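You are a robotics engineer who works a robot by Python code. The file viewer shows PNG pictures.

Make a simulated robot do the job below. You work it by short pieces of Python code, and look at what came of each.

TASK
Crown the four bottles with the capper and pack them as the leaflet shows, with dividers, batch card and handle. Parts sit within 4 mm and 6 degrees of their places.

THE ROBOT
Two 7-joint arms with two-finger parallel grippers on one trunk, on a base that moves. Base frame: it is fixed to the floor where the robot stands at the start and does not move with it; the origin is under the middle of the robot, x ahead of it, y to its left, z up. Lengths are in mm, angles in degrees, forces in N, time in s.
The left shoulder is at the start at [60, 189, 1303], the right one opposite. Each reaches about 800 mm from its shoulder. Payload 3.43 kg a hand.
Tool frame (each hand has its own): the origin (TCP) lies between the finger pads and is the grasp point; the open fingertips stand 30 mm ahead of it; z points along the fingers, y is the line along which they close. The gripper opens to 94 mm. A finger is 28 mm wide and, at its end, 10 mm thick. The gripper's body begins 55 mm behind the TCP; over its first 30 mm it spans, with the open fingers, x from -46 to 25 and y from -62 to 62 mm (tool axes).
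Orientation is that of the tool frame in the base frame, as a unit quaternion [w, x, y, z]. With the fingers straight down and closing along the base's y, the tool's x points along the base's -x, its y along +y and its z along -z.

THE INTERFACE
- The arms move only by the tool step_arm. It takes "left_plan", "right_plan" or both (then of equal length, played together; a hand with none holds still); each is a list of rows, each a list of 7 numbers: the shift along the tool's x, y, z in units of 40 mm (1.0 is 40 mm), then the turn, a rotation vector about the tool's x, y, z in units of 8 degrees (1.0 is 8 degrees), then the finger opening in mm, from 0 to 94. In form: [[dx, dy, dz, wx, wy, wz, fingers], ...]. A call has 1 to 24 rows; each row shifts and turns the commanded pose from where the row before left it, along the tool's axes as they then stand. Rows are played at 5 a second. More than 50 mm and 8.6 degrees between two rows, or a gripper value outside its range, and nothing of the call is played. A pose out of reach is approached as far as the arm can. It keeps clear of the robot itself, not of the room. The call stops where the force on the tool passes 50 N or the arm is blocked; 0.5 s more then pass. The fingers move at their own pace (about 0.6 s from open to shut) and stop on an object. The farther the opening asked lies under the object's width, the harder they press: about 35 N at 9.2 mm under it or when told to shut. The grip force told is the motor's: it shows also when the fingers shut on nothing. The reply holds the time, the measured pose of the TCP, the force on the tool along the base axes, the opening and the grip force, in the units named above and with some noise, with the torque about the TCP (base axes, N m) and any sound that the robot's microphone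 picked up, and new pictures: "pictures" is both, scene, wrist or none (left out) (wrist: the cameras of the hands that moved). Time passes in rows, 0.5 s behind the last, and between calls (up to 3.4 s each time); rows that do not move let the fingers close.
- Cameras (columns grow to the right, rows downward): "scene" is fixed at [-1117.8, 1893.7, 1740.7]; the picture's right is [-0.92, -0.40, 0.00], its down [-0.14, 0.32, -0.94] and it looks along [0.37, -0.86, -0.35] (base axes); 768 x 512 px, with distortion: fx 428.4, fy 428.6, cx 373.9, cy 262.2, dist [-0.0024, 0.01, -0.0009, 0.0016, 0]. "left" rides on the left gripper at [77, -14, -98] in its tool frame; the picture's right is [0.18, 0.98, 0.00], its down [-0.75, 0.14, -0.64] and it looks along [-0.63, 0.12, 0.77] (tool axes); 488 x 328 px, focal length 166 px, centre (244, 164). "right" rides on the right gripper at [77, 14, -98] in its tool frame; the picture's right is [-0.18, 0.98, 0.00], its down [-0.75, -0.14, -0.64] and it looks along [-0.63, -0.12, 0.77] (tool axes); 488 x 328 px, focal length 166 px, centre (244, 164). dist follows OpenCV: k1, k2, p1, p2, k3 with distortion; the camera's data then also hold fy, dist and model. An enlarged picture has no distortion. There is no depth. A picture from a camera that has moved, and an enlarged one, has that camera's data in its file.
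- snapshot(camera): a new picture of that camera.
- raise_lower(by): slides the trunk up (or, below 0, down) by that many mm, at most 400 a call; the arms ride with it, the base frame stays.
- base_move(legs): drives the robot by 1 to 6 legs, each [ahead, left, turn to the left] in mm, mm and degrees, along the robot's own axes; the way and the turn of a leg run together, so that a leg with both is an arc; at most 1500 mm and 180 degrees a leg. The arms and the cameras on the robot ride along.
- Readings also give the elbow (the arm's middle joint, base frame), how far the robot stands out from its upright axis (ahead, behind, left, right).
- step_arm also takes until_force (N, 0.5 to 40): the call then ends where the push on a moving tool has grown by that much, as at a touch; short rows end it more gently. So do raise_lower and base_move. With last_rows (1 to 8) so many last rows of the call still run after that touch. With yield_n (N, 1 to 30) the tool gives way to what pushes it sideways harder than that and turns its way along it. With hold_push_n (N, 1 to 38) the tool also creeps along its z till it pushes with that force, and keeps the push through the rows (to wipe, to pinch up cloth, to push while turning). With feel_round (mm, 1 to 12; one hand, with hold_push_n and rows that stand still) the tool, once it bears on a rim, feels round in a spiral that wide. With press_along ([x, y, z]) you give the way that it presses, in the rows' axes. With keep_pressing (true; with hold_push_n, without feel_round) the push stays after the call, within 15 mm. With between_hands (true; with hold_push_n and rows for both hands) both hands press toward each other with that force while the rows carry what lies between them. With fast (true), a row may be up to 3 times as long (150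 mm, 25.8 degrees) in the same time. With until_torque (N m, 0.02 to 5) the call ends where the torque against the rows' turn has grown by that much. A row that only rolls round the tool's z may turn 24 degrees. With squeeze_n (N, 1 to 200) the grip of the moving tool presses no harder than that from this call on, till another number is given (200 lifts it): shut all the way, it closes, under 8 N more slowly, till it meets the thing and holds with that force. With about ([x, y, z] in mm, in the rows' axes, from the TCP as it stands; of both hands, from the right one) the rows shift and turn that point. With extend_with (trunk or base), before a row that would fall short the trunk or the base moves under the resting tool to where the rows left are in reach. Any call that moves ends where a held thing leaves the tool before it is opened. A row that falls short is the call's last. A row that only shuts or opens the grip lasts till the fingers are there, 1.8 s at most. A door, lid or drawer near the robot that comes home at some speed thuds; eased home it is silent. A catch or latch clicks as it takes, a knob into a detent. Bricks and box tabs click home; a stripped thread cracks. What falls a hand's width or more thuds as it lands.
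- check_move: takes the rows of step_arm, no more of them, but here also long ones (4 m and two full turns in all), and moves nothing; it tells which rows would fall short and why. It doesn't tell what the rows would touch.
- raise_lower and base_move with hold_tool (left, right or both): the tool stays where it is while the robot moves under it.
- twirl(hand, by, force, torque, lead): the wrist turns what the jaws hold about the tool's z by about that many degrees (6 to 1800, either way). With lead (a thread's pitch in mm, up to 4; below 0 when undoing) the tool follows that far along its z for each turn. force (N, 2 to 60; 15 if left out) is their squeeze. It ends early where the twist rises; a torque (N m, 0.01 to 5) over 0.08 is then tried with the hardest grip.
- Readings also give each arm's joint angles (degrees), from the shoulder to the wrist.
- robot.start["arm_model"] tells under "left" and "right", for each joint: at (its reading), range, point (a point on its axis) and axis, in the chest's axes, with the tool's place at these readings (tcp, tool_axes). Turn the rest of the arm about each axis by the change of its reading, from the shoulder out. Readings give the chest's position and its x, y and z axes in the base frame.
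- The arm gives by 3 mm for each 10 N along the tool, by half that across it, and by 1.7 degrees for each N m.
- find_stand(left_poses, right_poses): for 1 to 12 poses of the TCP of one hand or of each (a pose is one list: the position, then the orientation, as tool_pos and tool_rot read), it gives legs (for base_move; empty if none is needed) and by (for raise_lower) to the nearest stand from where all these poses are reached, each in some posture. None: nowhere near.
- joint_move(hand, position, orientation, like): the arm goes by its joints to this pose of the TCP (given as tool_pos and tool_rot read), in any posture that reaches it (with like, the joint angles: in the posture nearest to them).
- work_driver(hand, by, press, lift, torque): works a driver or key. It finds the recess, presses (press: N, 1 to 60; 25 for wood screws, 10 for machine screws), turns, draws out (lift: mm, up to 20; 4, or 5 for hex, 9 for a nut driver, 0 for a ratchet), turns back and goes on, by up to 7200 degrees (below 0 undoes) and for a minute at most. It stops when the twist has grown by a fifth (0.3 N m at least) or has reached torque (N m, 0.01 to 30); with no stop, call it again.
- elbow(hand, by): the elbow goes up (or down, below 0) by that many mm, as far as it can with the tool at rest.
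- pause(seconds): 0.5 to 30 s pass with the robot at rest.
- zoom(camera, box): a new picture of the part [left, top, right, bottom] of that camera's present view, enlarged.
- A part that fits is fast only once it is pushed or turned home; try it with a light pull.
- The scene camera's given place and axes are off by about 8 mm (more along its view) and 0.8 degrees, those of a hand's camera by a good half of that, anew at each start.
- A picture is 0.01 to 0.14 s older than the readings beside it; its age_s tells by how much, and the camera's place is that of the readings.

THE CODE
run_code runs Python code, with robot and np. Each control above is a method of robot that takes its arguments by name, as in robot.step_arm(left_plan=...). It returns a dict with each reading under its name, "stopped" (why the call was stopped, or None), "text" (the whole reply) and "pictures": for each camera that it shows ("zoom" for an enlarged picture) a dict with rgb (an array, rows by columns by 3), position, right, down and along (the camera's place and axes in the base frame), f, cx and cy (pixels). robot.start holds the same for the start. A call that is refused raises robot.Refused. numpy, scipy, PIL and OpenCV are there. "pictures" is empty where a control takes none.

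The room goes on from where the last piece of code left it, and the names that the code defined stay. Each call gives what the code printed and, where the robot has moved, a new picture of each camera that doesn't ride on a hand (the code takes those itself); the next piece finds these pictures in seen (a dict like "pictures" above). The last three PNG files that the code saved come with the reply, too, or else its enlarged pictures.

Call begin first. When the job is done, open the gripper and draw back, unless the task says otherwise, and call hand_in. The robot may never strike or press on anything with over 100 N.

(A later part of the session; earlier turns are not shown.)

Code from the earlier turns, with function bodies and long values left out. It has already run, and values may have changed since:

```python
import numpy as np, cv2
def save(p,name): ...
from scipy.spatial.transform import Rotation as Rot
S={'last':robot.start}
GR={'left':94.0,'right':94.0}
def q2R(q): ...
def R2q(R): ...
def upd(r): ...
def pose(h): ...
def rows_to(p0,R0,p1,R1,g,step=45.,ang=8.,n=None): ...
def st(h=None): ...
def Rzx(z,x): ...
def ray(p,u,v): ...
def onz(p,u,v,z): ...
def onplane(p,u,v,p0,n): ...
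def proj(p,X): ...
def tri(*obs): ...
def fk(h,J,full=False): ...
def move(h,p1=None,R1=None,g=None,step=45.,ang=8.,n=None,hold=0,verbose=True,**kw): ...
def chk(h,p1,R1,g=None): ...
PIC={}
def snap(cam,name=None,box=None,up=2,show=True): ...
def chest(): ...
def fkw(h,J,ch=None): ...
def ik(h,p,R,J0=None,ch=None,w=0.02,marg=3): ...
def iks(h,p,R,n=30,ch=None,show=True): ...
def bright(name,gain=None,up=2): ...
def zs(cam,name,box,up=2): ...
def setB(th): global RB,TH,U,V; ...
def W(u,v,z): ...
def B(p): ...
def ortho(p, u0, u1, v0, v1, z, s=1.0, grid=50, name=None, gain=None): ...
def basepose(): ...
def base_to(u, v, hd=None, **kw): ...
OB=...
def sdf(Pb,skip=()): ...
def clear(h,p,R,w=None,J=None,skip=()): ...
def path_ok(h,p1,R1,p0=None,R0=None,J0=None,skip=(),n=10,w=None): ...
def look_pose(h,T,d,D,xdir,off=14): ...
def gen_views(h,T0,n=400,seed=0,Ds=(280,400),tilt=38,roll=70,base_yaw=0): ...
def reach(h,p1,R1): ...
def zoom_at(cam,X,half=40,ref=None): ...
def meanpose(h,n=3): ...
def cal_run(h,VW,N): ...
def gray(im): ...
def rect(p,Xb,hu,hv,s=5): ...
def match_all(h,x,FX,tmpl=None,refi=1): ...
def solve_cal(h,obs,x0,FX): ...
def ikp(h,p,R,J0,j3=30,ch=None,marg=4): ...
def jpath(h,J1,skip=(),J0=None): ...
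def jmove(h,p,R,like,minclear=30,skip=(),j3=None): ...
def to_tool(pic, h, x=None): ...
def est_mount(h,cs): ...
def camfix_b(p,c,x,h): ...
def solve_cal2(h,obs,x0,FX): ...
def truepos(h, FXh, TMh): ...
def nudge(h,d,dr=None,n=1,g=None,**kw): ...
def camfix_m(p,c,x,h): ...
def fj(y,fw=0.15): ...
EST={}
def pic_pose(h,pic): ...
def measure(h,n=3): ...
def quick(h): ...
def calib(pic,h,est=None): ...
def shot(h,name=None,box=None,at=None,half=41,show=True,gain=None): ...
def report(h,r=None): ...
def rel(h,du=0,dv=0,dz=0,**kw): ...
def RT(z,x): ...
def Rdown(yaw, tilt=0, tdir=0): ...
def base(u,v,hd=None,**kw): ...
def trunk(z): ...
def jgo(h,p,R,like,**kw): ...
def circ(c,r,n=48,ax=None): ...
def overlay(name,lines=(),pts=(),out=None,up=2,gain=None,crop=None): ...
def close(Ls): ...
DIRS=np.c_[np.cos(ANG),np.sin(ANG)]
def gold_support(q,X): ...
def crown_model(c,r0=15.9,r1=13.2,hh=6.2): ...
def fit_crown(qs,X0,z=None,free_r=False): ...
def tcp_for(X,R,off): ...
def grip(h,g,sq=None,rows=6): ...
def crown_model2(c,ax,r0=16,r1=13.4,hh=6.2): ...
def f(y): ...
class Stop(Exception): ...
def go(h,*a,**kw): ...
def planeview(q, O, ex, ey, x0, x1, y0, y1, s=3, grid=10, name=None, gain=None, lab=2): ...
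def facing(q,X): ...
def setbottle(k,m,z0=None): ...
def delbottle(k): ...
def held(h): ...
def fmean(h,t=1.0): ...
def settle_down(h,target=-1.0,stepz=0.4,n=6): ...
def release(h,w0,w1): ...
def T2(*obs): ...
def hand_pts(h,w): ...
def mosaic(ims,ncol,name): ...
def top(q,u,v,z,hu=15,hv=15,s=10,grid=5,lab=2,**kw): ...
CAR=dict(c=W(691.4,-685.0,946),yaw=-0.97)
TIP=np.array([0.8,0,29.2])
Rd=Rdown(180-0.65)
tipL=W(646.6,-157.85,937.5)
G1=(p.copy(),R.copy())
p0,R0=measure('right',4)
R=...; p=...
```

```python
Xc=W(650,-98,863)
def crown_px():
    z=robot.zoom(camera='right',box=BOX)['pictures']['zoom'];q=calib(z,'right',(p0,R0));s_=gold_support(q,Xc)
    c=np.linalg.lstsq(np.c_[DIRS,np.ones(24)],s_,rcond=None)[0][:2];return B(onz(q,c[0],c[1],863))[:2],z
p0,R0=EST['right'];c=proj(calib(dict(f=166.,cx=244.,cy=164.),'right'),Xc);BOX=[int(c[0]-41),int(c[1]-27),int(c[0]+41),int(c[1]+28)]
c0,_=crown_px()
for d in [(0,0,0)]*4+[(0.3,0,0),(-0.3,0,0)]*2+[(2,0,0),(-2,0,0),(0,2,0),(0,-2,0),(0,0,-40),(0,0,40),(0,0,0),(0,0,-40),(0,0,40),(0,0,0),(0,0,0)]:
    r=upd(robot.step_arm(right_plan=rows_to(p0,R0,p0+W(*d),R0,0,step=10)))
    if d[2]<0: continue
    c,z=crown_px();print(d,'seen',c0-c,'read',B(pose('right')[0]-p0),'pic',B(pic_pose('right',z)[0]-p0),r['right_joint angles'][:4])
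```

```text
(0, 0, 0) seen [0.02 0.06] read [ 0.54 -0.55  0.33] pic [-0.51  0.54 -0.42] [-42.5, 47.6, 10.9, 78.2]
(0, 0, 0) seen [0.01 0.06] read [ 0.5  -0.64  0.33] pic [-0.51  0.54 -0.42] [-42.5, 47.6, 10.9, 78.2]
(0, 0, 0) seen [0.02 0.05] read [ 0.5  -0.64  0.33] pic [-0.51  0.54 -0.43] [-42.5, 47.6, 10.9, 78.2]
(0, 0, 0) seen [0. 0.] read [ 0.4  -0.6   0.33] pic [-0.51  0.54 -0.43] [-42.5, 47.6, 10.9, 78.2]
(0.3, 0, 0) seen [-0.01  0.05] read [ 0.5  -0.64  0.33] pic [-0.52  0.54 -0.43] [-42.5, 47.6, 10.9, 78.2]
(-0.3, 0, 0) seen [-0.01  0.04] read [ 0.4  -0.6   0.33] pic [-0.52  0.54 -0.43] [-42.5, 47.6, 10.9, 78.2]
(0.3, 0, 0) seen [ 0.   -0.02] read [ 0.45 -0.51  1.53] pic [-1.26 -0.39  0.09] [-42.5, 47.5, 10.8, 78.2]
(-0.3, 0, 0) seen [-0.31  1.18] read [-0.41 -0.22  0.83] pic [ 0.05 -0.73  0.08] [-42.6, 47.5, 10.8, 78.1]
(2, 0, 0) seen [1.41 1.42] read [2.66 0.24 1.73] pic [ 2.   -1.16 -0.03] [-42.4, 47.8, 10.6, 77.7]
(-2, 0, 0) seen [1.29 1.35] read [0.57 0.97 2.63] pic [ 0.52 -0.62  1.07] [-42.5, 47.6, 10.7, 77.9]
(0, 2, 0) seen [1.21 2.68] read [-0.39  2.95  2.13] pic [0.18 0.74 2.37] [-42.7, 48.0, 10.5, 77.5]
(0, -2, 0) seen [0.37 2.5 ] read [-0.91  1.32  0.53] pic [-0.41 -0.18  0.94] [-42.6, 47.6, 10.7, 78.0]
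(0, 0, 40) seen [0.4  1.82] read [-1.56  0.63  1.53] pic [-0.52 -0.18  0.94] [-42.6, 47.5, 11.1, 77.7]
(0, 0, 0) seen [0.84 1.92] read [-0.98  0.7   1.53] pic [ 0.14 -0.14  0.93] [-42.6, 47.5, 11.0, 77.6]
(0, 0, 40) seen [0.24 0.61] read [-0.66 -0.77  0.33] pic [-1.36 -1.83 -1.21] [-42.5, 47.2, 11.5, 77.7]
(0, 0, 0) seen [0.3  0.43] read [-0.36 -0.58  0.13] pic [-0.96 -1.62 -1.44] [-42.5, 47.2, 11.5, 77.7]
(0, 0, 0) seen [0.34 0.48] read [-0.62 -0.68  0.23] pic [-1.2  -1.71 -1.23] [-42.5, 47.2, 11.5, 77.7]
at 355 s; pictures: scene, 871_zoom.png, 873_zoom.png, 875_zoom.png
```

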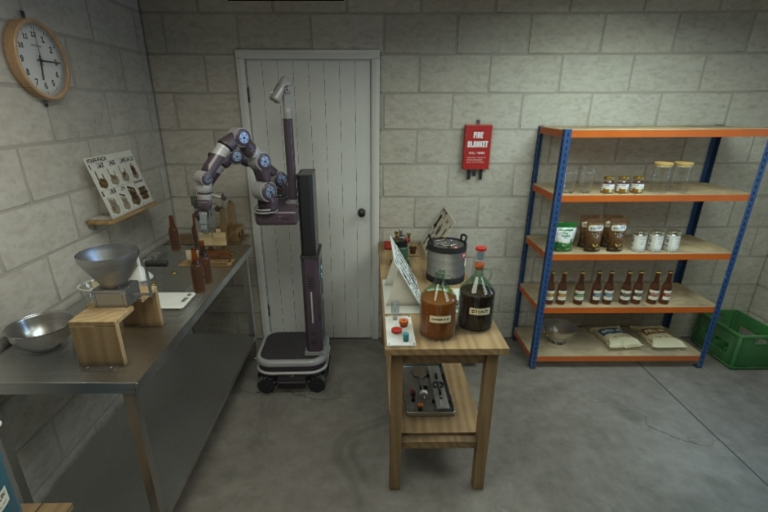

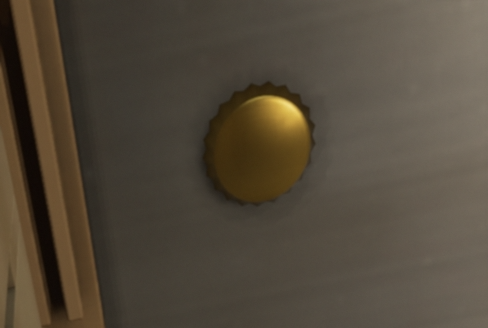

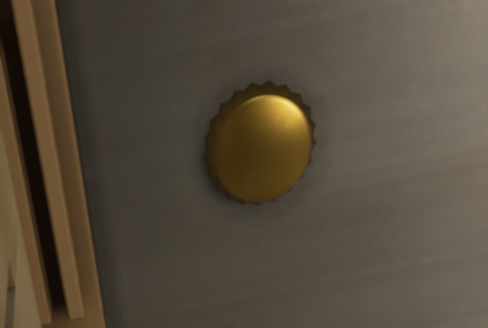

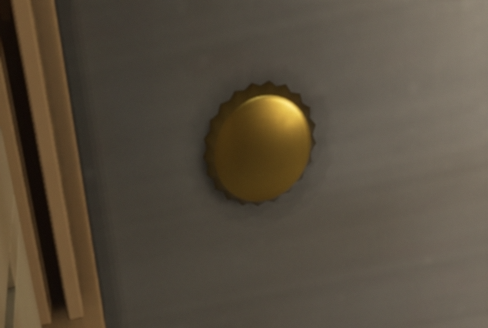

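```python
def measure(h,n=1):
    upd(robot.pause(seconds=0.5));return quick(h)
def divider_outline(L,slot_up):
    a=L/2;s_=2.4
    if slot_up: pts=[(-a,74),(-51,74),(-47.5,96),(-25.5,96),(-22,74),(-5,74),(-s_,69),(-s_,37),(s_,37),(s_,69),(5,74),(22,74),(25.5,96),(47.5,96),(51,74),(a,74),(a,0),(-a,0),(-a,74)]
    else: pts=[(-a,74),(-51,74),(-47.5,96),(-25.5,96),(-22,74),(22,74),(25.5,96),(47.5,96),(51,74),(a,74),(a,0),(5,0),(s_,5),(s_,37),(-s_,37),(-s_,5),(-5,0),(-a,0),(-a,74)]
    return np.array(pts)
def frame(yaw):
    a=np.radians(yaw);return RB@np.array([[np.cos(a),-np.sin(a),0],[np.sin(a),np.cos(a),0],[0,0,1]])
# divider frame: x along it, z up, origin at the middle of its lower edge
pG,RG=G1;Fd=frame(-0.65);oD=W(617.6,-157.6,865.4)
inT=dict(o=RG.T@(oD-pG),F=RG.T@Fd);inT['o'][1]=0;print(inT)
def held_pose(h,inT):
    p,R=EST[h];return p+R@inT['o'],R@inT['F']
def outline3(o,F,ol,y=0): return o+ol[:,:1]*F[:,0]+ol[:,1:]*F[:,2]+y*F[:,1]
OL=divider_outline(147.6,True)
measure('right');o,F=held_pose('right',inT)
sc=seen['scene'];c=proj(sc,o+[0,0,60])
zb=robot.zoom(camera='scene',box=[int(c[0]-30),int(c[1]-20),int(c[0]+36),int(c[1]+24)])['pictures']['zoom']
planeview(zb,o,-F[:,0],F[:,2],-130,100,-30,130,4,10,'o1')
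go('right',W(560,-300,1130),Rdown(180),step=25)
go('right',W(540,-520,1180),Rdown(150),step=25)
go('right',W(570,-640,1230),Rdown(120,0),step=25)
```

```text
{'o': array([ 29.4 ,   0.  , 101.55]), 'F': array([[-1.,  0.,  0.],
       [ 0.,  1.,  0.],
       [-0.,  0., -1.]])}
right B [ 555.6  -298.72 1130.07] z [-0. -0. -1.] x [-1.  0.  0.] F [-0.73 -0.88 -0.2 ] w 3.1 gf 32.9 J [-36, 15, 23, 115, 0, 27, 36]
right B [ 543.17 -520.54 1180.74] z [ 0.01  0.   -1.  ] x [-0.87  0.5  -0.  ] F [ 0.08  0.41 -0.2 ] w 3.1 gf 32.9 J [8, -2, 22, 130, 1, 30, 22]
right B [ 572.2  -641.52 1227.74] z [-0.01  0.   -1.  ] x [-0.5   0.87  0.01] F [ 0.19 -0.31  0.2 ] w 3.1 gf 32.6 J [29, 5, 15, 115, 0, 45, 31]
at 363 s; pictures: scene, o1.png
```

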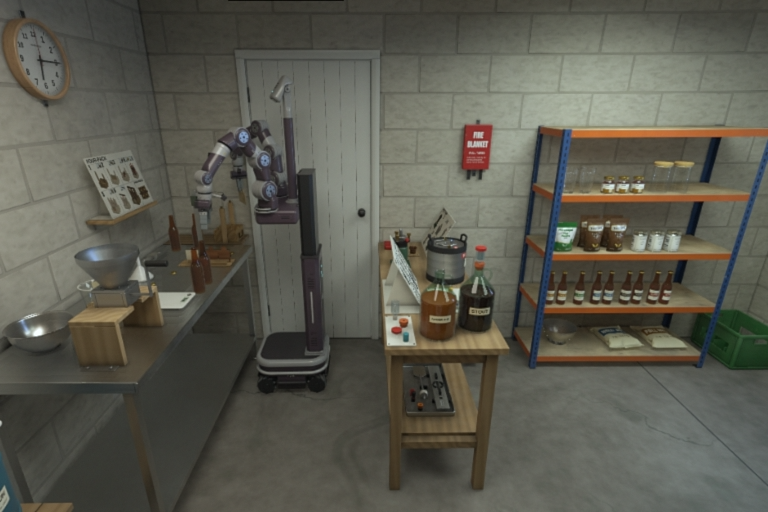

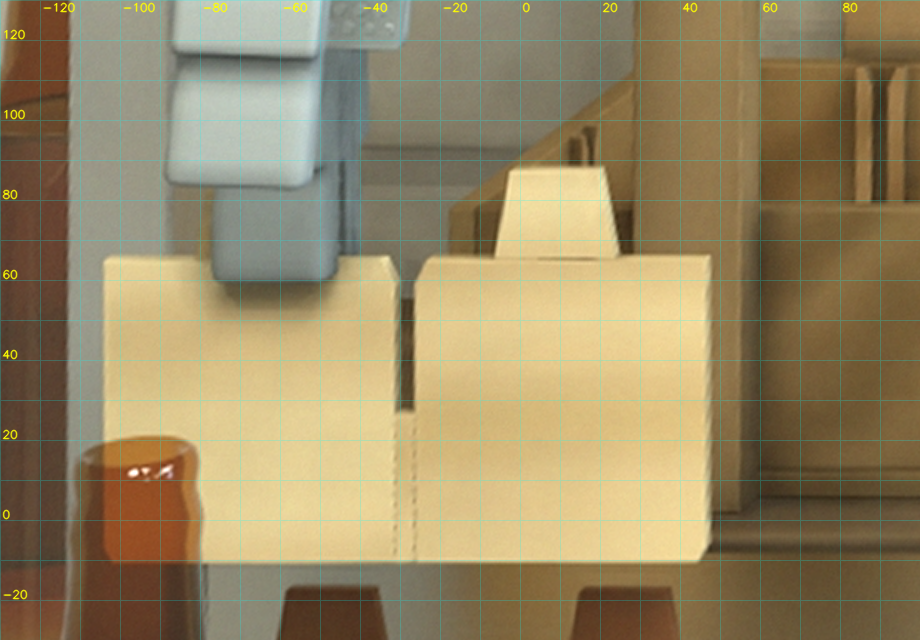

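```python
def tool_for(inT,o,F):
    R=F@inT['F'].T;return o-R@inT['o'],R
Ft=frame(-90+CAR['yaw'])
def tgt(z,du=0,dv=0): return tool_for(inT,np.r_[CAR['c'][:2],z]+W(du,dv,0),Ft)
go('right',*tgt(1040,-90),step=25)
go('right',*tgt(1000),step=20,minclear=5)
go('right',*tgt(965),step=12,fine=1,minclear=0)
for T,d,D in [(W(691,-685,946),W(0.75,-0.45,-0.45),330),(W(691,-685,946),W(0.8,-0.35,-0.5),330),(W(691,-685,946),W(0.65,-0.55,-0.5),380)]:
    for xd in ([0,0,-1],[0,0,1]):
        p,R=look_pose('left',T,d,D,xd,off=15);print(B(p),B(R[:,2]),clear('left',p,R));iks('left',p,R,8)
```

```text
right B [ 598.89 -714.26 1141.16] z [ 0. -0. -1.] x [ 0.01  1.   -0.  ] F [ 0.28 -0.35  0.1 ] w 3.1 gf 32.8 J [37, 23, 19, 103, 0, 35, 54]
right B [ 691.07 -713.45 1102.65] z [ 0.  0. -1.] x [0.02 1.   0.  ] F [-0.24  0.44  0.2 ] w 3.1 gf 33.5 J [30, 40, 15, 85, 0, 40, 61]
right B [ 690.89 -714.56 1066.5 ] z [ 0.  0. -1.] x [0.02 1.   0.  ] F [-0.45 -0.02 -0.7 ] w 3.1 gf 32.8 J [30, 44, 17, 83, 0, 37, 60]
[ 550.94 -590.57 1087.77] [ 0.61 -0.42 -0.67] (78.5, 'post1', np.int64(18))
[-72.  22.  70.  49. -95.  26. 125.] elbow [ 462. -136. 1413.]
[-72.  29.  53.  66.  72. -28. -41.] elbow [ 478. -153. 1435.]
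[ -72.   38.   34.   81. -117.   30.  149.] elbow [ 491. -167. 1450.]
[-72.  44.  22.  90.  59. -31. -27.] elbow [ 498. -174. 1456.]
[-72.  50.  10.  97.  57. -32. -24.] elbow [ 503. -180. 1460.]
5 solutions
[ 503.41 -582.84 1000.81] [ 0.86 -0.46 -0.21] (84.4, 'carrier', np.int64(0))
[-85.  54.  73.  28.  64. -66. 157.] elbow [ 430. -183. 1276.]
1 solutions
[ 546.01 -611.84 1095.2 ] [ 0.63 -0.33 -0.7 ] (84.6, 'post1', np.int64(18))
[-74.  31.  55.  52. -79.  32. 116.] elbow [ 472. -164. 1418.]
[-74.  36.  42.  64.  94. -31. -56.] elbow [ 481. -174. 1432.]
[-74.  45.  23.  79. -93.  31. 133.] elbow [ 491. -186. 1447.]
[-74.  49.  14.  85.  85. -31. -45.] elbow [ 494. -190. 1451.]
[-74.  54.   4.  91.  83. -31. -42.] elbow [ 497. -193. 1454.]
5 solutions
[ 494.35 -608.7  1010.33] [ 0.91 -0.34 -0.26] (89.1, 'carrier', np.int64(0))
[-88.  62.  50.  40.  77. -67. 152.] elbow [ 436. -224. 1288.]
1 solutions
[ 541.31 -546.66 1122.28] [ 0.5  -0.49 -0.71] (100.5, 'lever', np.int64(60))
[ -67.    6.   71.   68. -113.   17.  133.] elbow [ 446.  -98. 1468.]
[-67.  12.  60.  77.  55. -19. -35.] elbow [ 457. -108. 1481.]
[ -67.   22.   40.   93. -137.   23.  158.] elbow [ 475. -124. 1498.]
[-67.  29.  28. 101.  39. -25. -17.] elbow [ 483. -132. 1504.]
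[-67.  36.  14. 110.  36. -27. -14.] elbow [ 491. -138. 1510.]
5 solutions
[ 491.99 -528.29 1037.95] [ 0.77 -0.58 -0.27] (138.1, 'carrier', np.int64(0))
[-83.  26.  92.  46.  49. -64. 167.] elbow [ 418. -143. 1344.]
1 solutions
at 368 s; pictures: scene
```

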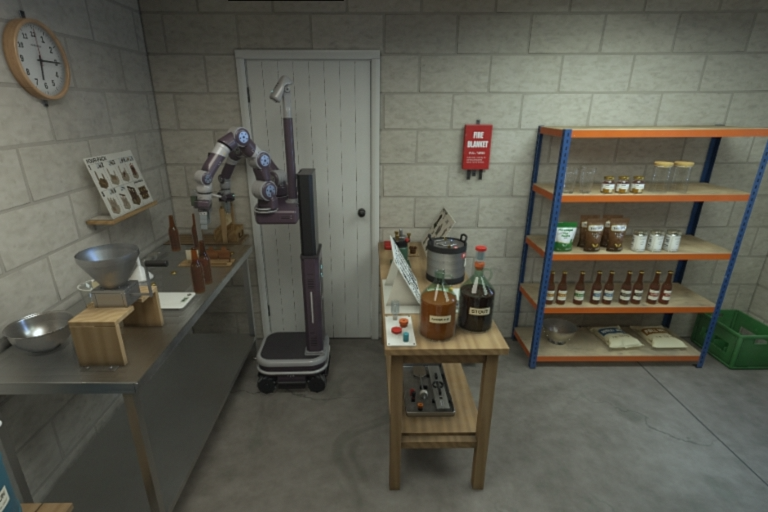

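```python
def scz(X,name,half=20,show=True):
    c=proj(seen['scene'],X)+SCO
    q=robot.zoom(camera='scene',box=[int(c[0]-half),int(c[1]-half*2/3),int(c[0]+half),int(c[1]+half*2/3)])['pictures']['zoom'];PIC[name]=q
    if show: bright(name,up=1)
    return q
SCO=np.array([-4.5,1.3])
go('right',*tgt(952),step=8,fine=1)
measure('right');o,F=held_pose('right',inT);print(B(o),B(F[:,0]),B(F[:,2]))
scz(W(691,-700,960),'e1',16)
shot('right','e2',box=[160,0,340,120])
overlay('e2',[outline3(o,F,OL,2),outline3(o,F,OL,-2)]);
```

```text
right B [ 690.89 -714.56 1053.5 ] z [ 0.  0. -1.] x [0.02 1.   0.  ] F [-0.26 -0.32 -0.4 ] w 3.1 gf 33.3 J [30, 45, 17, 82, 0, 35, 61]
[ 690.27 -685.06  952.36] [-0.02 -1.   -0.  ] [ 0. -0.  1.]
at 371 s; pictures: scene, e1.png, e2.png
```

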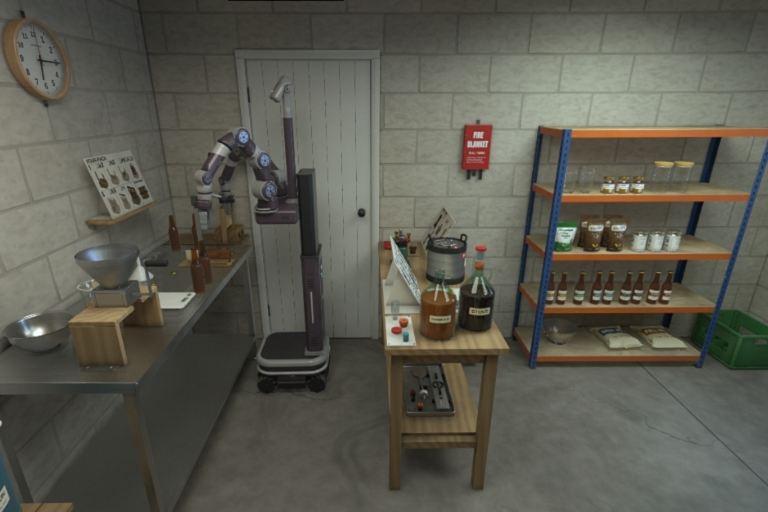

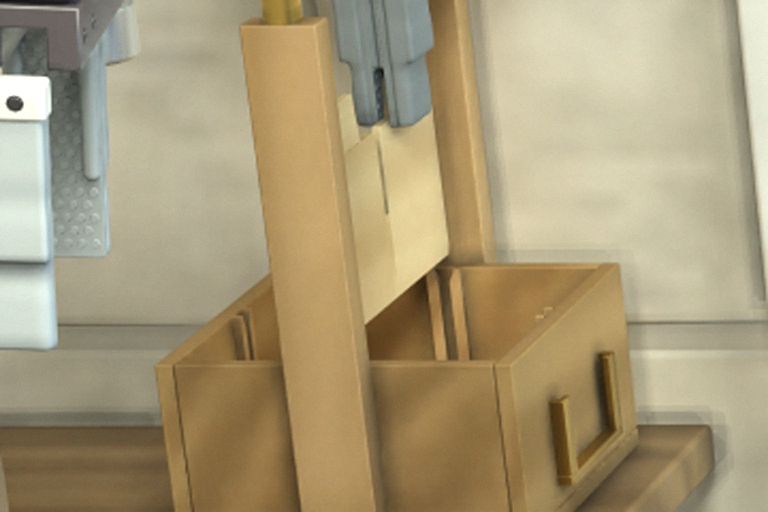

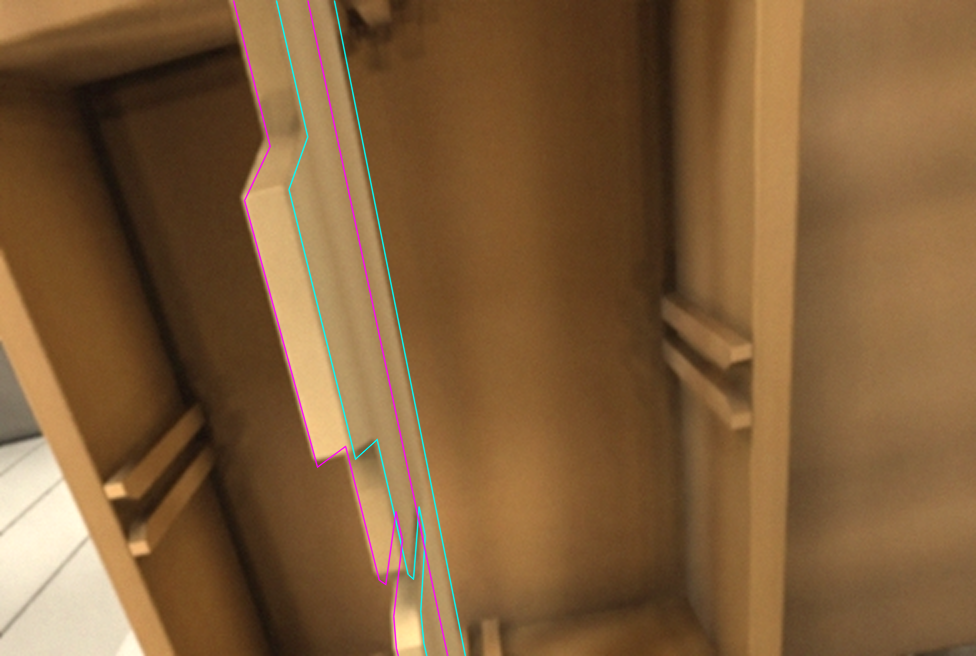

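```python
def push(h,dz,f=5,step=2.5,du=0,dv=0,**kw):
    p0,R0=EST[h];p1=p0+W(du,dv,dz)
    r=upd(robot.step_arm(**{h+'_plan':rows_to(p0,R0,p1,R0,GR[h],step=step)},until_force=f,**kw))
    heard=[l for l in r['text'].split('\n') if 'heard' in l]
    fm=fmean(h,0.6);p,R=quick(h)
    if r['stopped'] is None and not kw: EST[h]=((p+p1)/2,R0)
    print('moved',B(p-p0),'now',B(p),'F',fm,'T',B(S['last'][h+'_torque']),'|',(r['stopped'] or '')[:60],heard)
    if r['stopped'] and 'as much as was asked' not in r['stopped']: raise Stop(r['stopped'])
    return r['stopped'] is not None
hit=push('right',-16,4,2,du=0.5)
print(B(held_pose('right',inT)[0]))
if not hit:
    hit=push('right',-25,5);print(B(held_pose('right',inT)[0]))
scz(W(691,-700,1000),'e1',26);
```

```text
moved [  1.68  -0.78 -18.07] now [ 691.41 -715.44 1035.78] F [-0.06 -0.87 -0.31] T [ 0.01 -0.    0.05] |  []
[ 691.36 -685.45  935.33]
moved [  2.45  -0.2  -24.55] now [ 693.27 -715.26 1012.27] F [-0.11  0.3  -0.35] T [-0.    0.01 -0.01] |  []
[ 692.59 -685.55  910.55]
at 376 s; pictures: scene, e1.png
```

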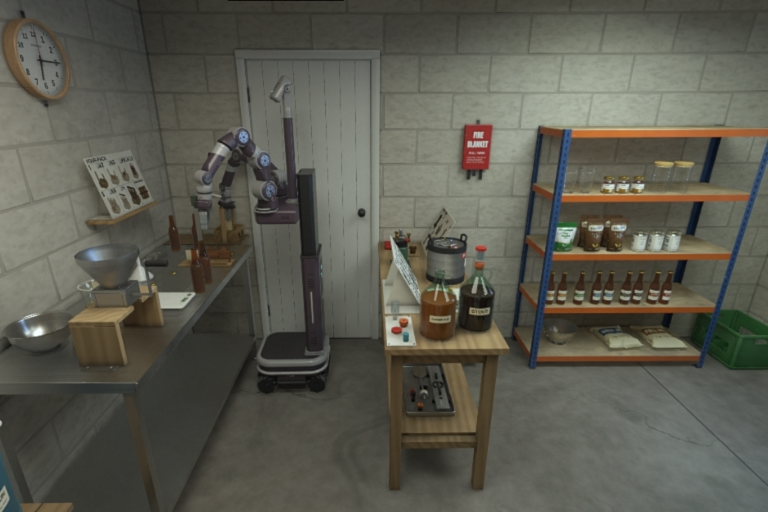

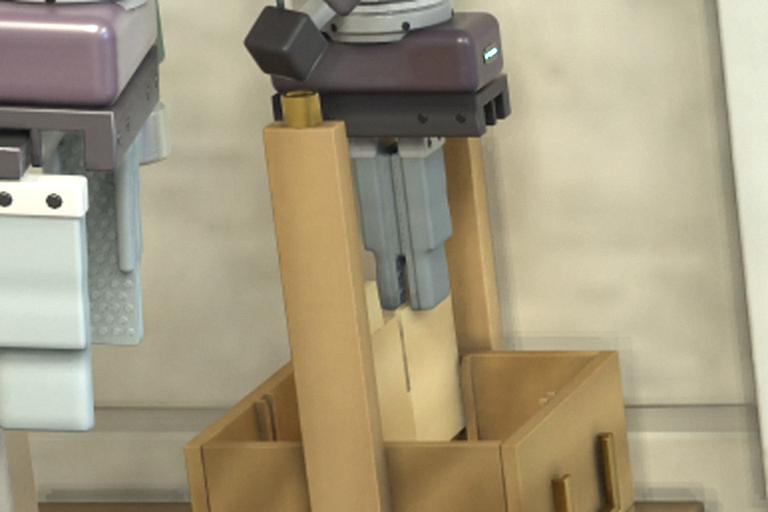

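```python
hit=push('right',-20,5,du=-0.7);print(B(held_pose('right',inT)[0]))
if not hit:
    hit=push('right',-30,5,2);print(B(held_pose('right',inT)[0]))
scz(W(691,-700,1000),'e1',26);
shot('right','e2');
```

```text
moved [ -1.05  -0.14 -19.45] now [ 691.   -715.3   992.59] F [ 0.41  0.33 -0.36] T [-0.   -0.03 -0.05] |  []
[ 691.72 -685.62  890.83]
moved [  1.17   0.41 -22.32] now [ 692.34 -714.82  969.99] F [-0.38  0.05  0.01] T [-0.02  0.01 -0.03] | stopped in row 14 (right hand): the force on the tool change []
[ 692.48 -685.25  868.49]
at 383 s; pictures: scene, e1.png, e2.png
```

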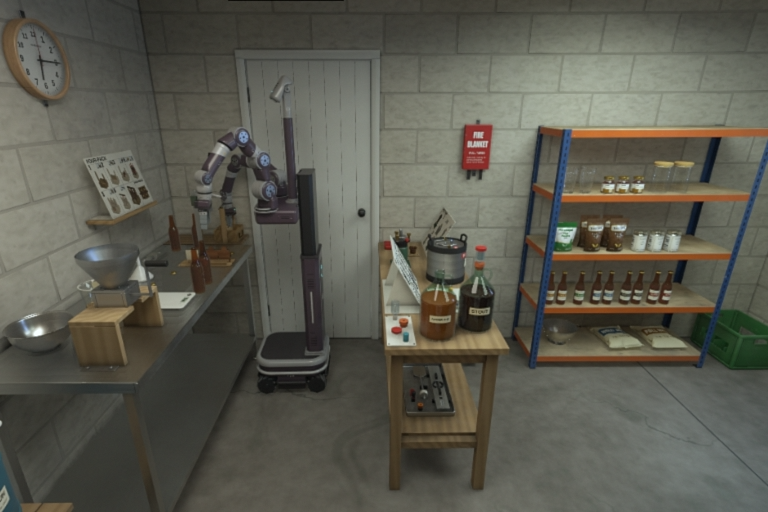

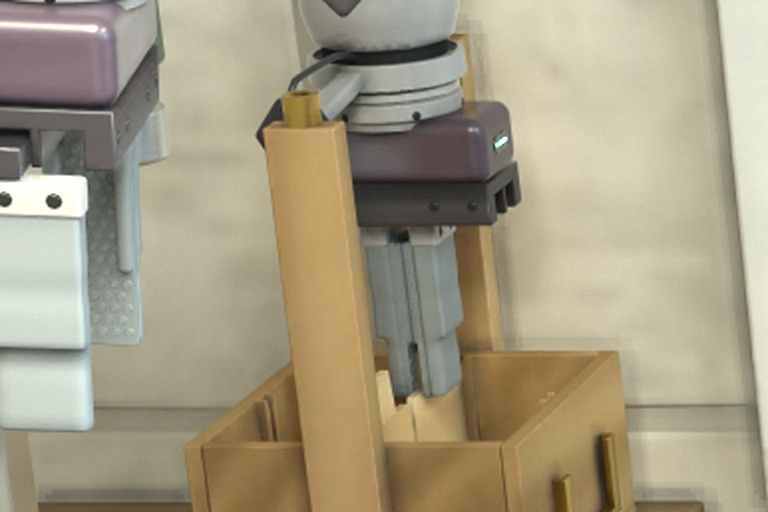

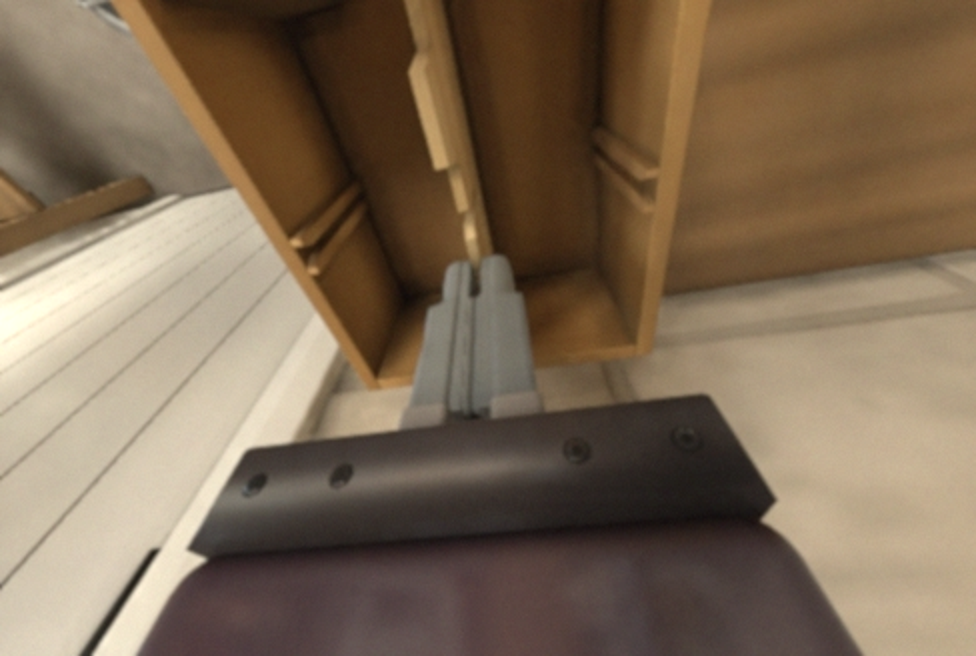

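```python
release('right',4,20)
hit=push('right',50,6,5);hit=push('right',60,6,8)
go('right',W(680,-690,1175),Rdown(90,0,0),minclear=-5)
go('right',W(660,-685,1175),Rdown(180,0,0),g=94)
measure('right');shot('right','w5a',at=W(690,-685,946),half=80)
for nm,X in (('B',W(757,-686,946)),('L',W(691,-612,946)),('R',W(689,-758,946)),('F',W(617,-684,935)),('C',W(691,-685,940))): shot('right','w5'+nm,at=X,show=False)
ims=[]
for nm,(u,v) in (('B',(757,-686)),('F',(620,-684)),('L',(691,-612)),('R',(689,-758))): ims.append(top('w5'+nm,u,v,946))
ims.append(top('w5C',691,-685,942))
mosaic(ims,3,'o1')
```

```text
released w 19.9 [ 0.71  0.11 -1.  ] None []
moved [-2.18 -0.67 49.61] now [ 690.16 -715.49 1019.6 ] F [-0.19  0.05 -0.15] T [-0.01  0.02  0.02] |  []
moved [-0.02  0.84 61.4 ] now [ 691.23 -714.32 1081.2 ] F [-0.18  0.3   0.  ] T [ 0.03 -0.03  0.02] |  []
right B [ 681.28 -687.95 1173.66] z [-0. -0. -1.] x [ 0.  1. -0.] F [ 0.51 -0.56  1.1 ] w 19.9 gf 0.0 J [28, 29, 14, 90, 0, 47, 63]
right B [ 657.85 -686.1  1176.95] z [ 0.    0.01 -1.  ] x [-1. -0. -0.] F [-0.72  0.11  0.8 ] w 94.0 gf 0.0 J [29, 24, 16, 94, 0, 45, -29]
at 396 s; pictures: scene, w5a.png, o1.png
```

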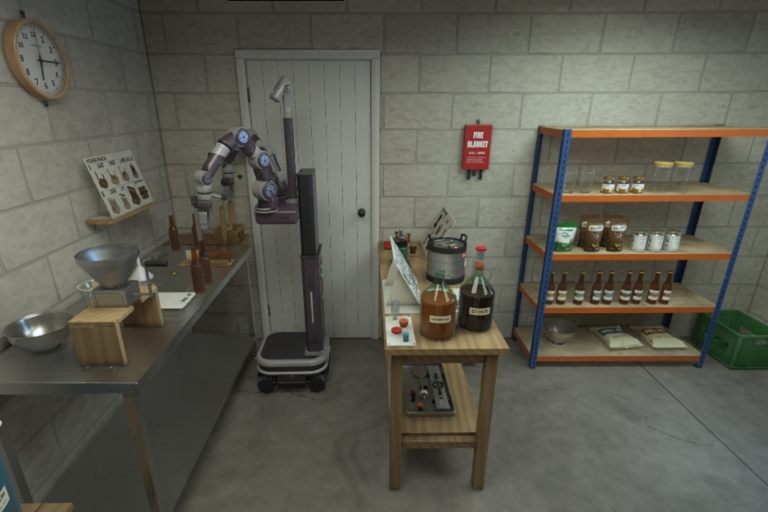

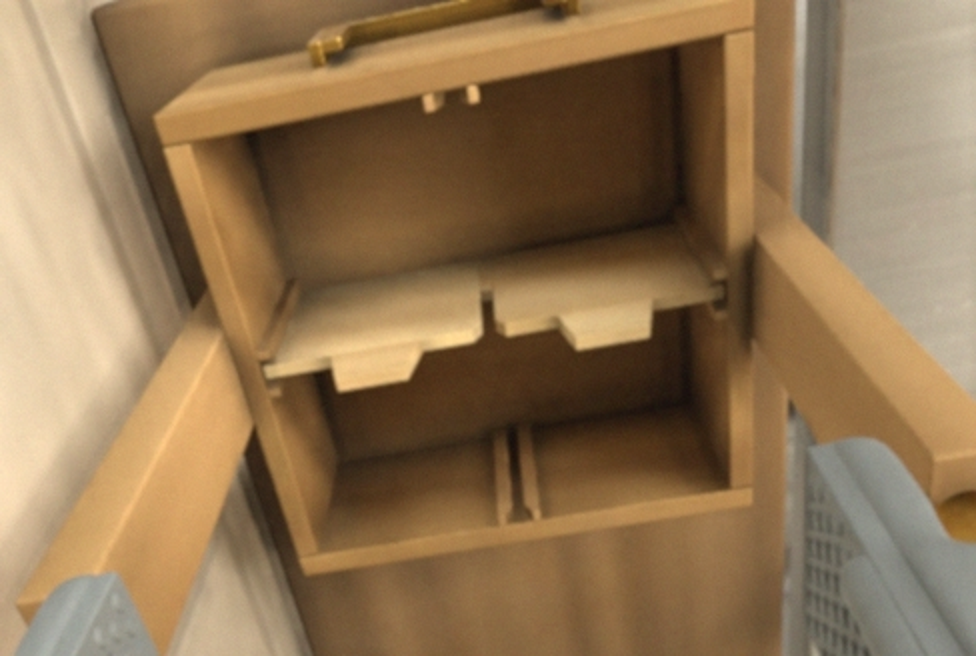

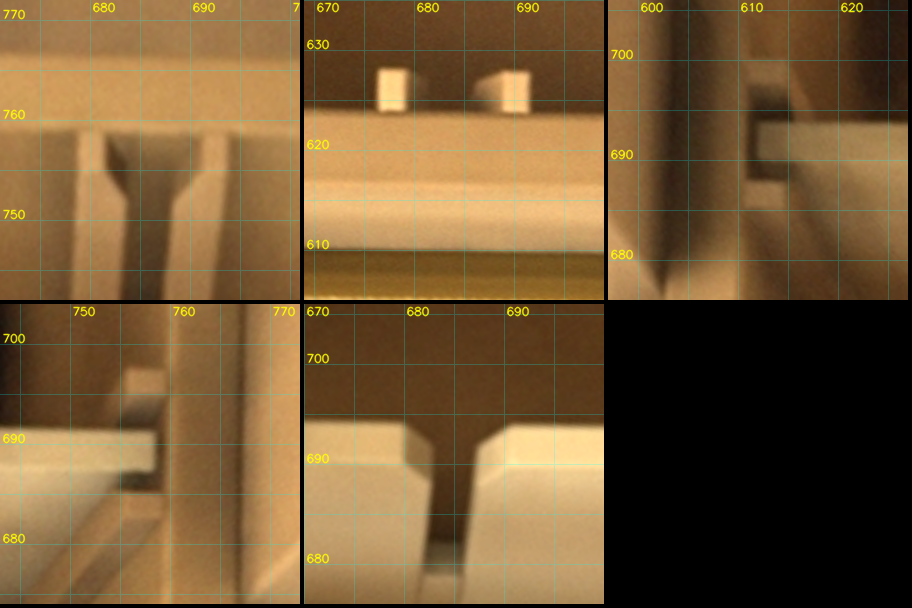

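```python
OB['carrier']=(606,766,-768,-602,860,965)
go('right',W(540,-560,1170),Rdown(180,0,0))
go('right',W(530,-330,1110),Rdown(180,0,0))
go('right',W(635,-217,1040),Rdown(180,0,0),g=60)
measure('right');shot('right','d1a',at=W(616,-203,945),half=85)
mosaic([top('d1a',616,-203,961,85,25,6,5),top('d1a',616,-203,939.5,85,25,6,5)],2,'o1')
```

```text
right B [ 541.9  -562.78 1168.52] z [-0. -0. -1.] x [-1. -0.  0.] F [-0.05  0.13 -0.1 ] w 94.0 gf 0.1 J [17, -1, 26, 126, 0, 28, -16]
right B [ 529.14 -325.65 1108.83] z [-0. -0. -1.] x [-1.    0.01  0.  ] F [ 0.24  0.77 -1.  ] w 94.0 gf 0.0 J [-35, 10, 32, 118, 0, 20, 35]
right B [ 636.4  -217.78 1040.65] z [ 0. -0. -1.] x [-1. -0. -0.] F [-0.18  0.08 -0.7 ] w 59.7 gf 0.0 J [-38, 42, 24, 84, 0, 31, 39]
at 403 s; pictures: scene, d1a.png, o1.png
```

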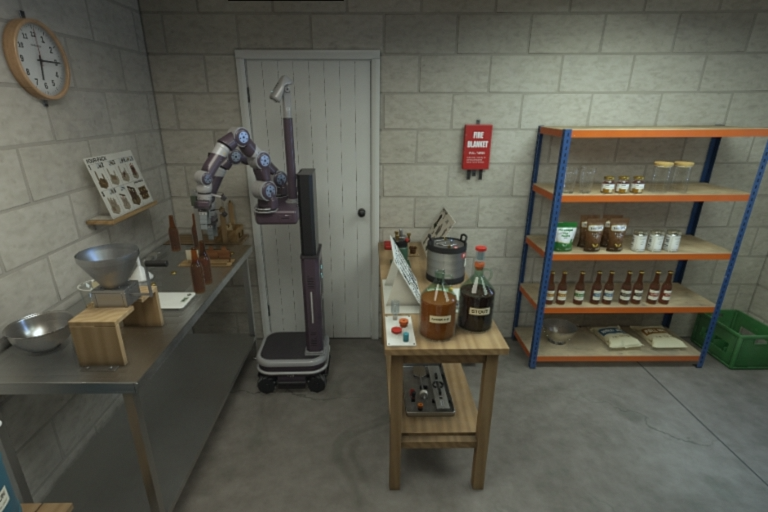

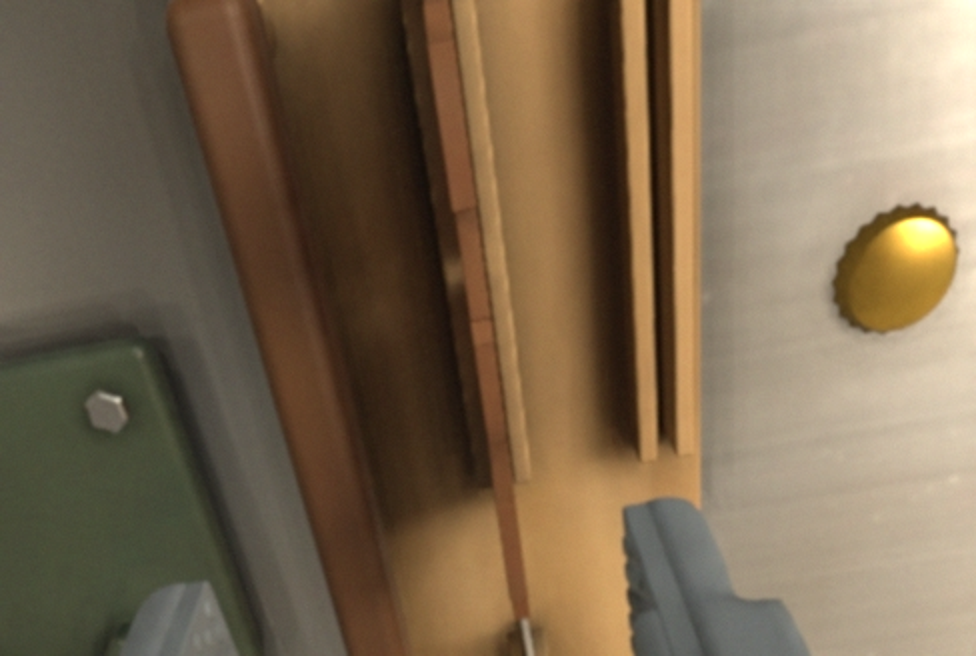

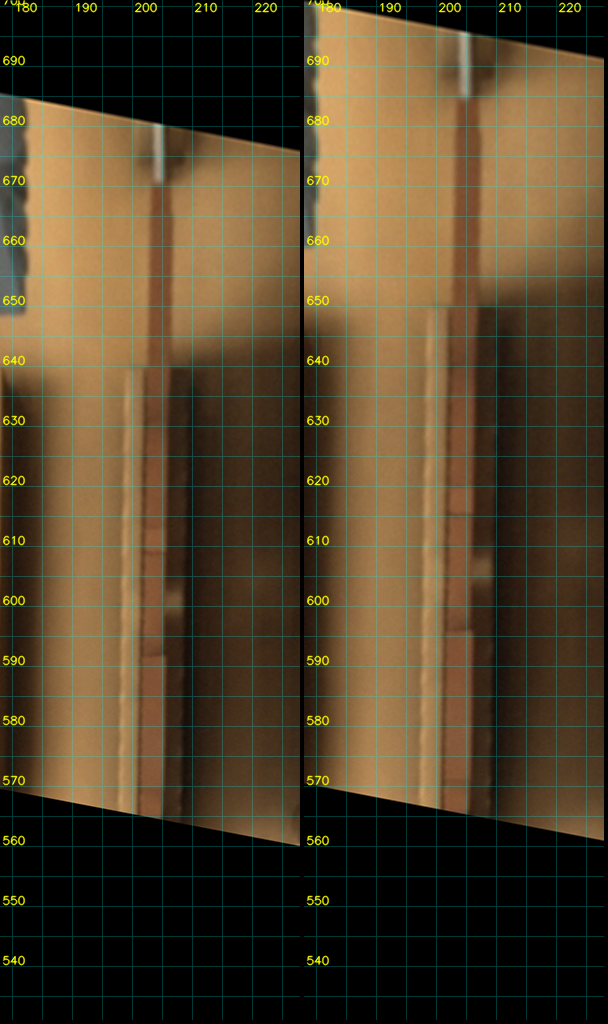

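```python
Rd=Rdown(180-0.9)
tipD=W(653.0,-204.3,937.5)
go('right',tcp_for(tipD+[0,0,40],Rd,TIP),Rd,g=22,fine=1,skip=('rack',))
go('right',tcp_for(tipD,Rd,TIP),Rd,step=12,until_force=4,skip=('rack',),check=False)
go('right',tcp_for(tipD,Rd,TIP),Rd,fine=1)
grip('right',10,30,3);grip('right',0,30,6)
pG,RG=measure('right');print(B(pG))
for i in range(2): push('right',15,6,5)
rel('right',dz=80,skip=('rack',))
Fd=frame(-0.9);oD=W(617.7,-203.7,865.4)
inT=dict(o=RG.T@(oD-pG),F=RG.T@Fd);print(inT);inT['o'][1]=0
OD=divider_outline(133.6,False)
measure('right');o,F=held_pose('right',inT)
shot('right','e2',box=[160,0,340,120],show=False)
overlay('e2',[outline3(o,F,OD,2),outline3(o,F,OD,-2)])
q=scz(o+[0,0,55],'e1',30,False);planeview(q,o,-F[:,0],F[:,2],-130,100,-30,130,4,10,'o1');
```

```text
right B [ 653.8  -204.31 1006.7 ] z [ 0.  0. -1.] x [-1.    0.02  0.  ] F [ 0.03  0.54 -0.1 ] w 21.7 gf 0.1 J [-38, 50, 22, 76, 0, 32, 39]
right B [ 655.42 -205.23  967.19] z [ 0.  0. -1.] x [-1.    0.02 -0.  ] F [-0.06  0.36  0.4 ] w 21.7 gf 0.1 J [-38, 56, 23, 72, 0, 29, 39]
right B [ 653.8  -204.31  966.7 ] z [ 0.  0. -1.] x [-1.    0.02  0.  ] F [ 0.09 -0.04 -0.4 ] w 21.7 gf 0.1 J [-38, 56, 23, 72, 0, 29, 39]
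right w 9.2 gf 0.0 F [-0.17 -0.24  0.05] None
right w 6.8 gf 30.3 F [-0.25  0.11 -0.04] None
[ 653.33 -203.25  965.77]
moved [ 1.07 -1.42 15.44] now [ 654.4  -204.67  981.21] F [ 0.2   0.14 -0.69] T [0.03 0.01 0.01] |  []
moved [ 0.26 -1.1  15.36] now [ 654.12 -205.07  996.35] F [-0.46 -0.17 -0.11] T [0.   0.   0.03] |  []
right B [ 654.68 -204.78 1074.08] z [ 0.  0. -1.] x [-1.    0.01 -0.  ] F [-0.51 -0.87 -0.7 ] w 6.8 gf 30.8 J [-38, 41, 21, 80, 0, 38, 39]
{'o': array([ 36.01,  -1.1 , 100.23]), 'F': array([[-1., -0., -0.],
       [-0.,  1.,  0.],
       [ 0.,  0., -1.]])}
at 417 s; pictures: scene, e2.png, o1.png
```

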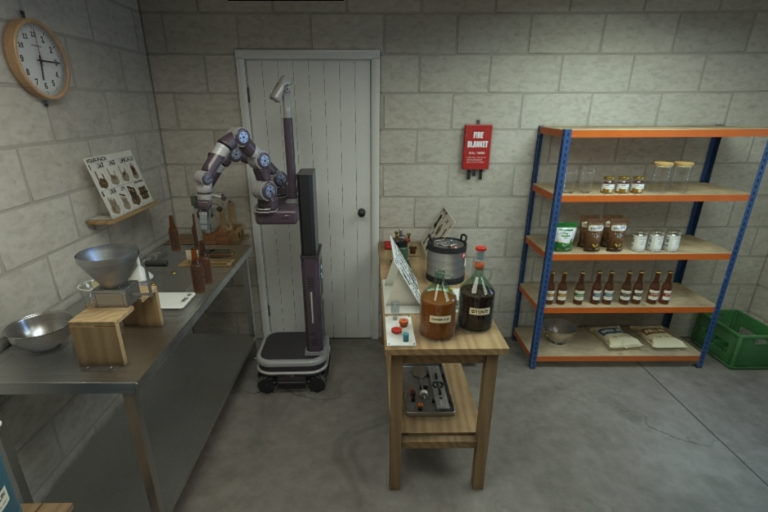

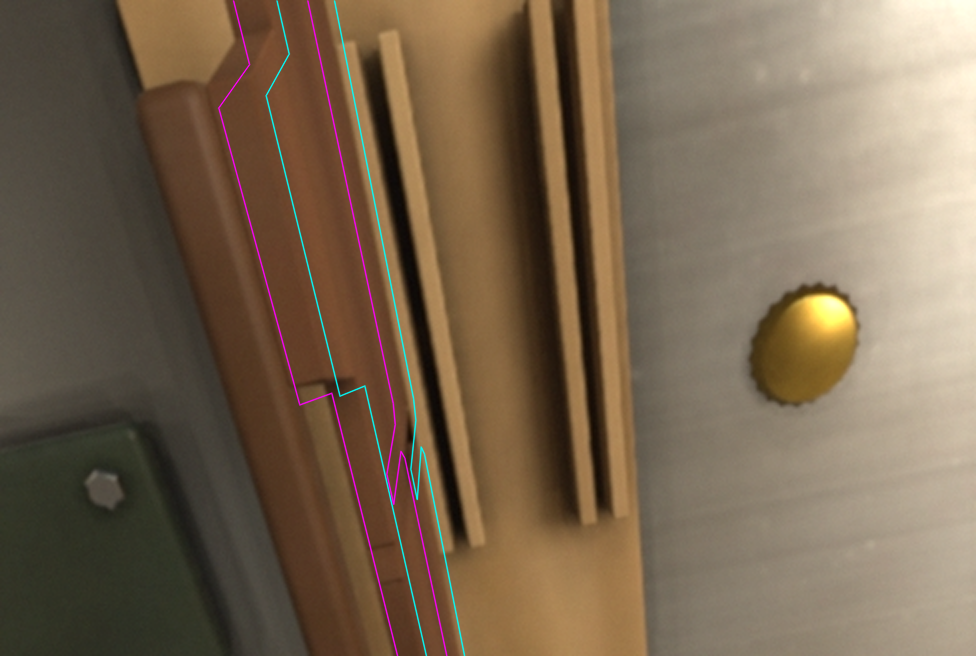

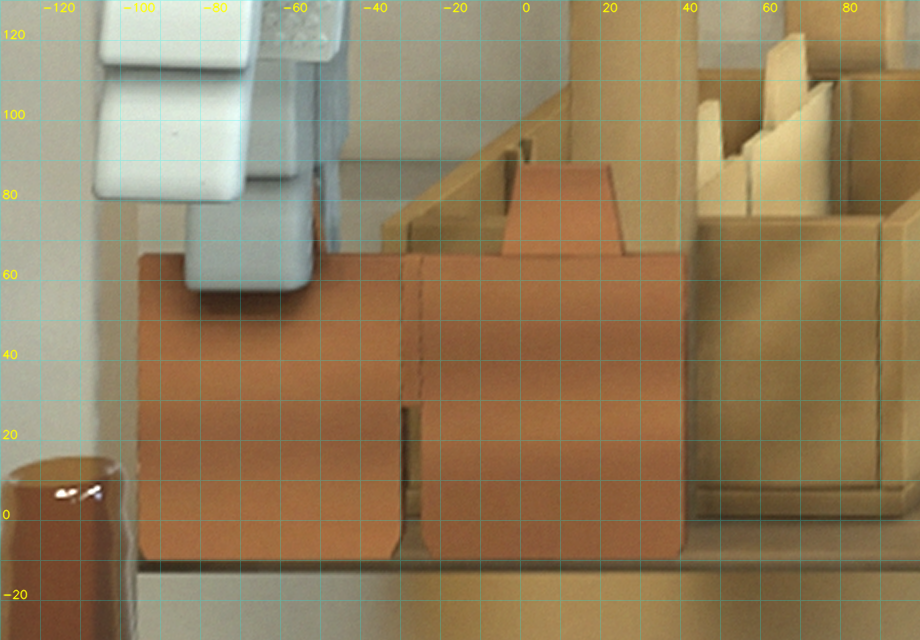

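```python
go('right',pG+W(0,-0.7,25),RG,fine=1,skip=('rack',),step=15)
hit=push('right',-28,4,2)
print('at',B(EST['right'][0]-pG))
```

```text
right B [ 653.33 -203.95  990.77] z [ 0.  0. -1.] x [-1.    0.01 -0.  ] F [-0.55  0.25 -0.4 ] w 6.8 gf 30.1 J [-38, 52, 23, 74, 0, 30, 39]
moved [-0.63  0.18 -6.79] now [ 652.7  -203.78  983.97] F [ 0.09 -0.01 -0.19] T [0.   0.03 0.  ] | stopped in row 6 (right hand): the force on the tool changed []
at [-0.63 -0.52 18.21]
at 421 s; pictures: scene
```

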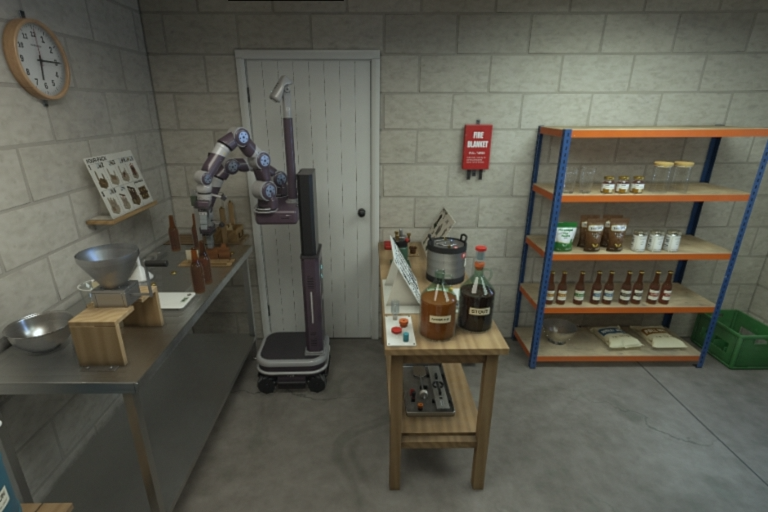

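```python
rel('right',dz=2)
measure('right');o,F=held_pose('right',inT);print(B(o),B(F[:,0]),B(F[:,2]))
shot('right','e2',box=[190,10,290,90],show=False)
overlay('e2',[outline3(o,F,OD,2),outline3(o,F,OD,-2)],out='e3');bright('e2')
shot('right','e4',box=[170,0,300,130],show=False)
mosaic([top('e4',600,-203,883.5,50,15,10,5)],1,'o1')
```

```text
right B [ 652.7  -203.78  985.97] z [ 0.  0. -1.] x [-1.    0.01 -0.  ] F [ 0.42 -0.52 -0.3 ] w 6.8 gf 30.4 J [-38, 53, 23, 74, 0, 30, 39]
[ 617.76 -203.28  884.3 ] [ 1.   -0.02 -0.  ] [ 0. -0.  1.]
at 422 s; pictures: scene, e3.png, e2.png, o1.png
```

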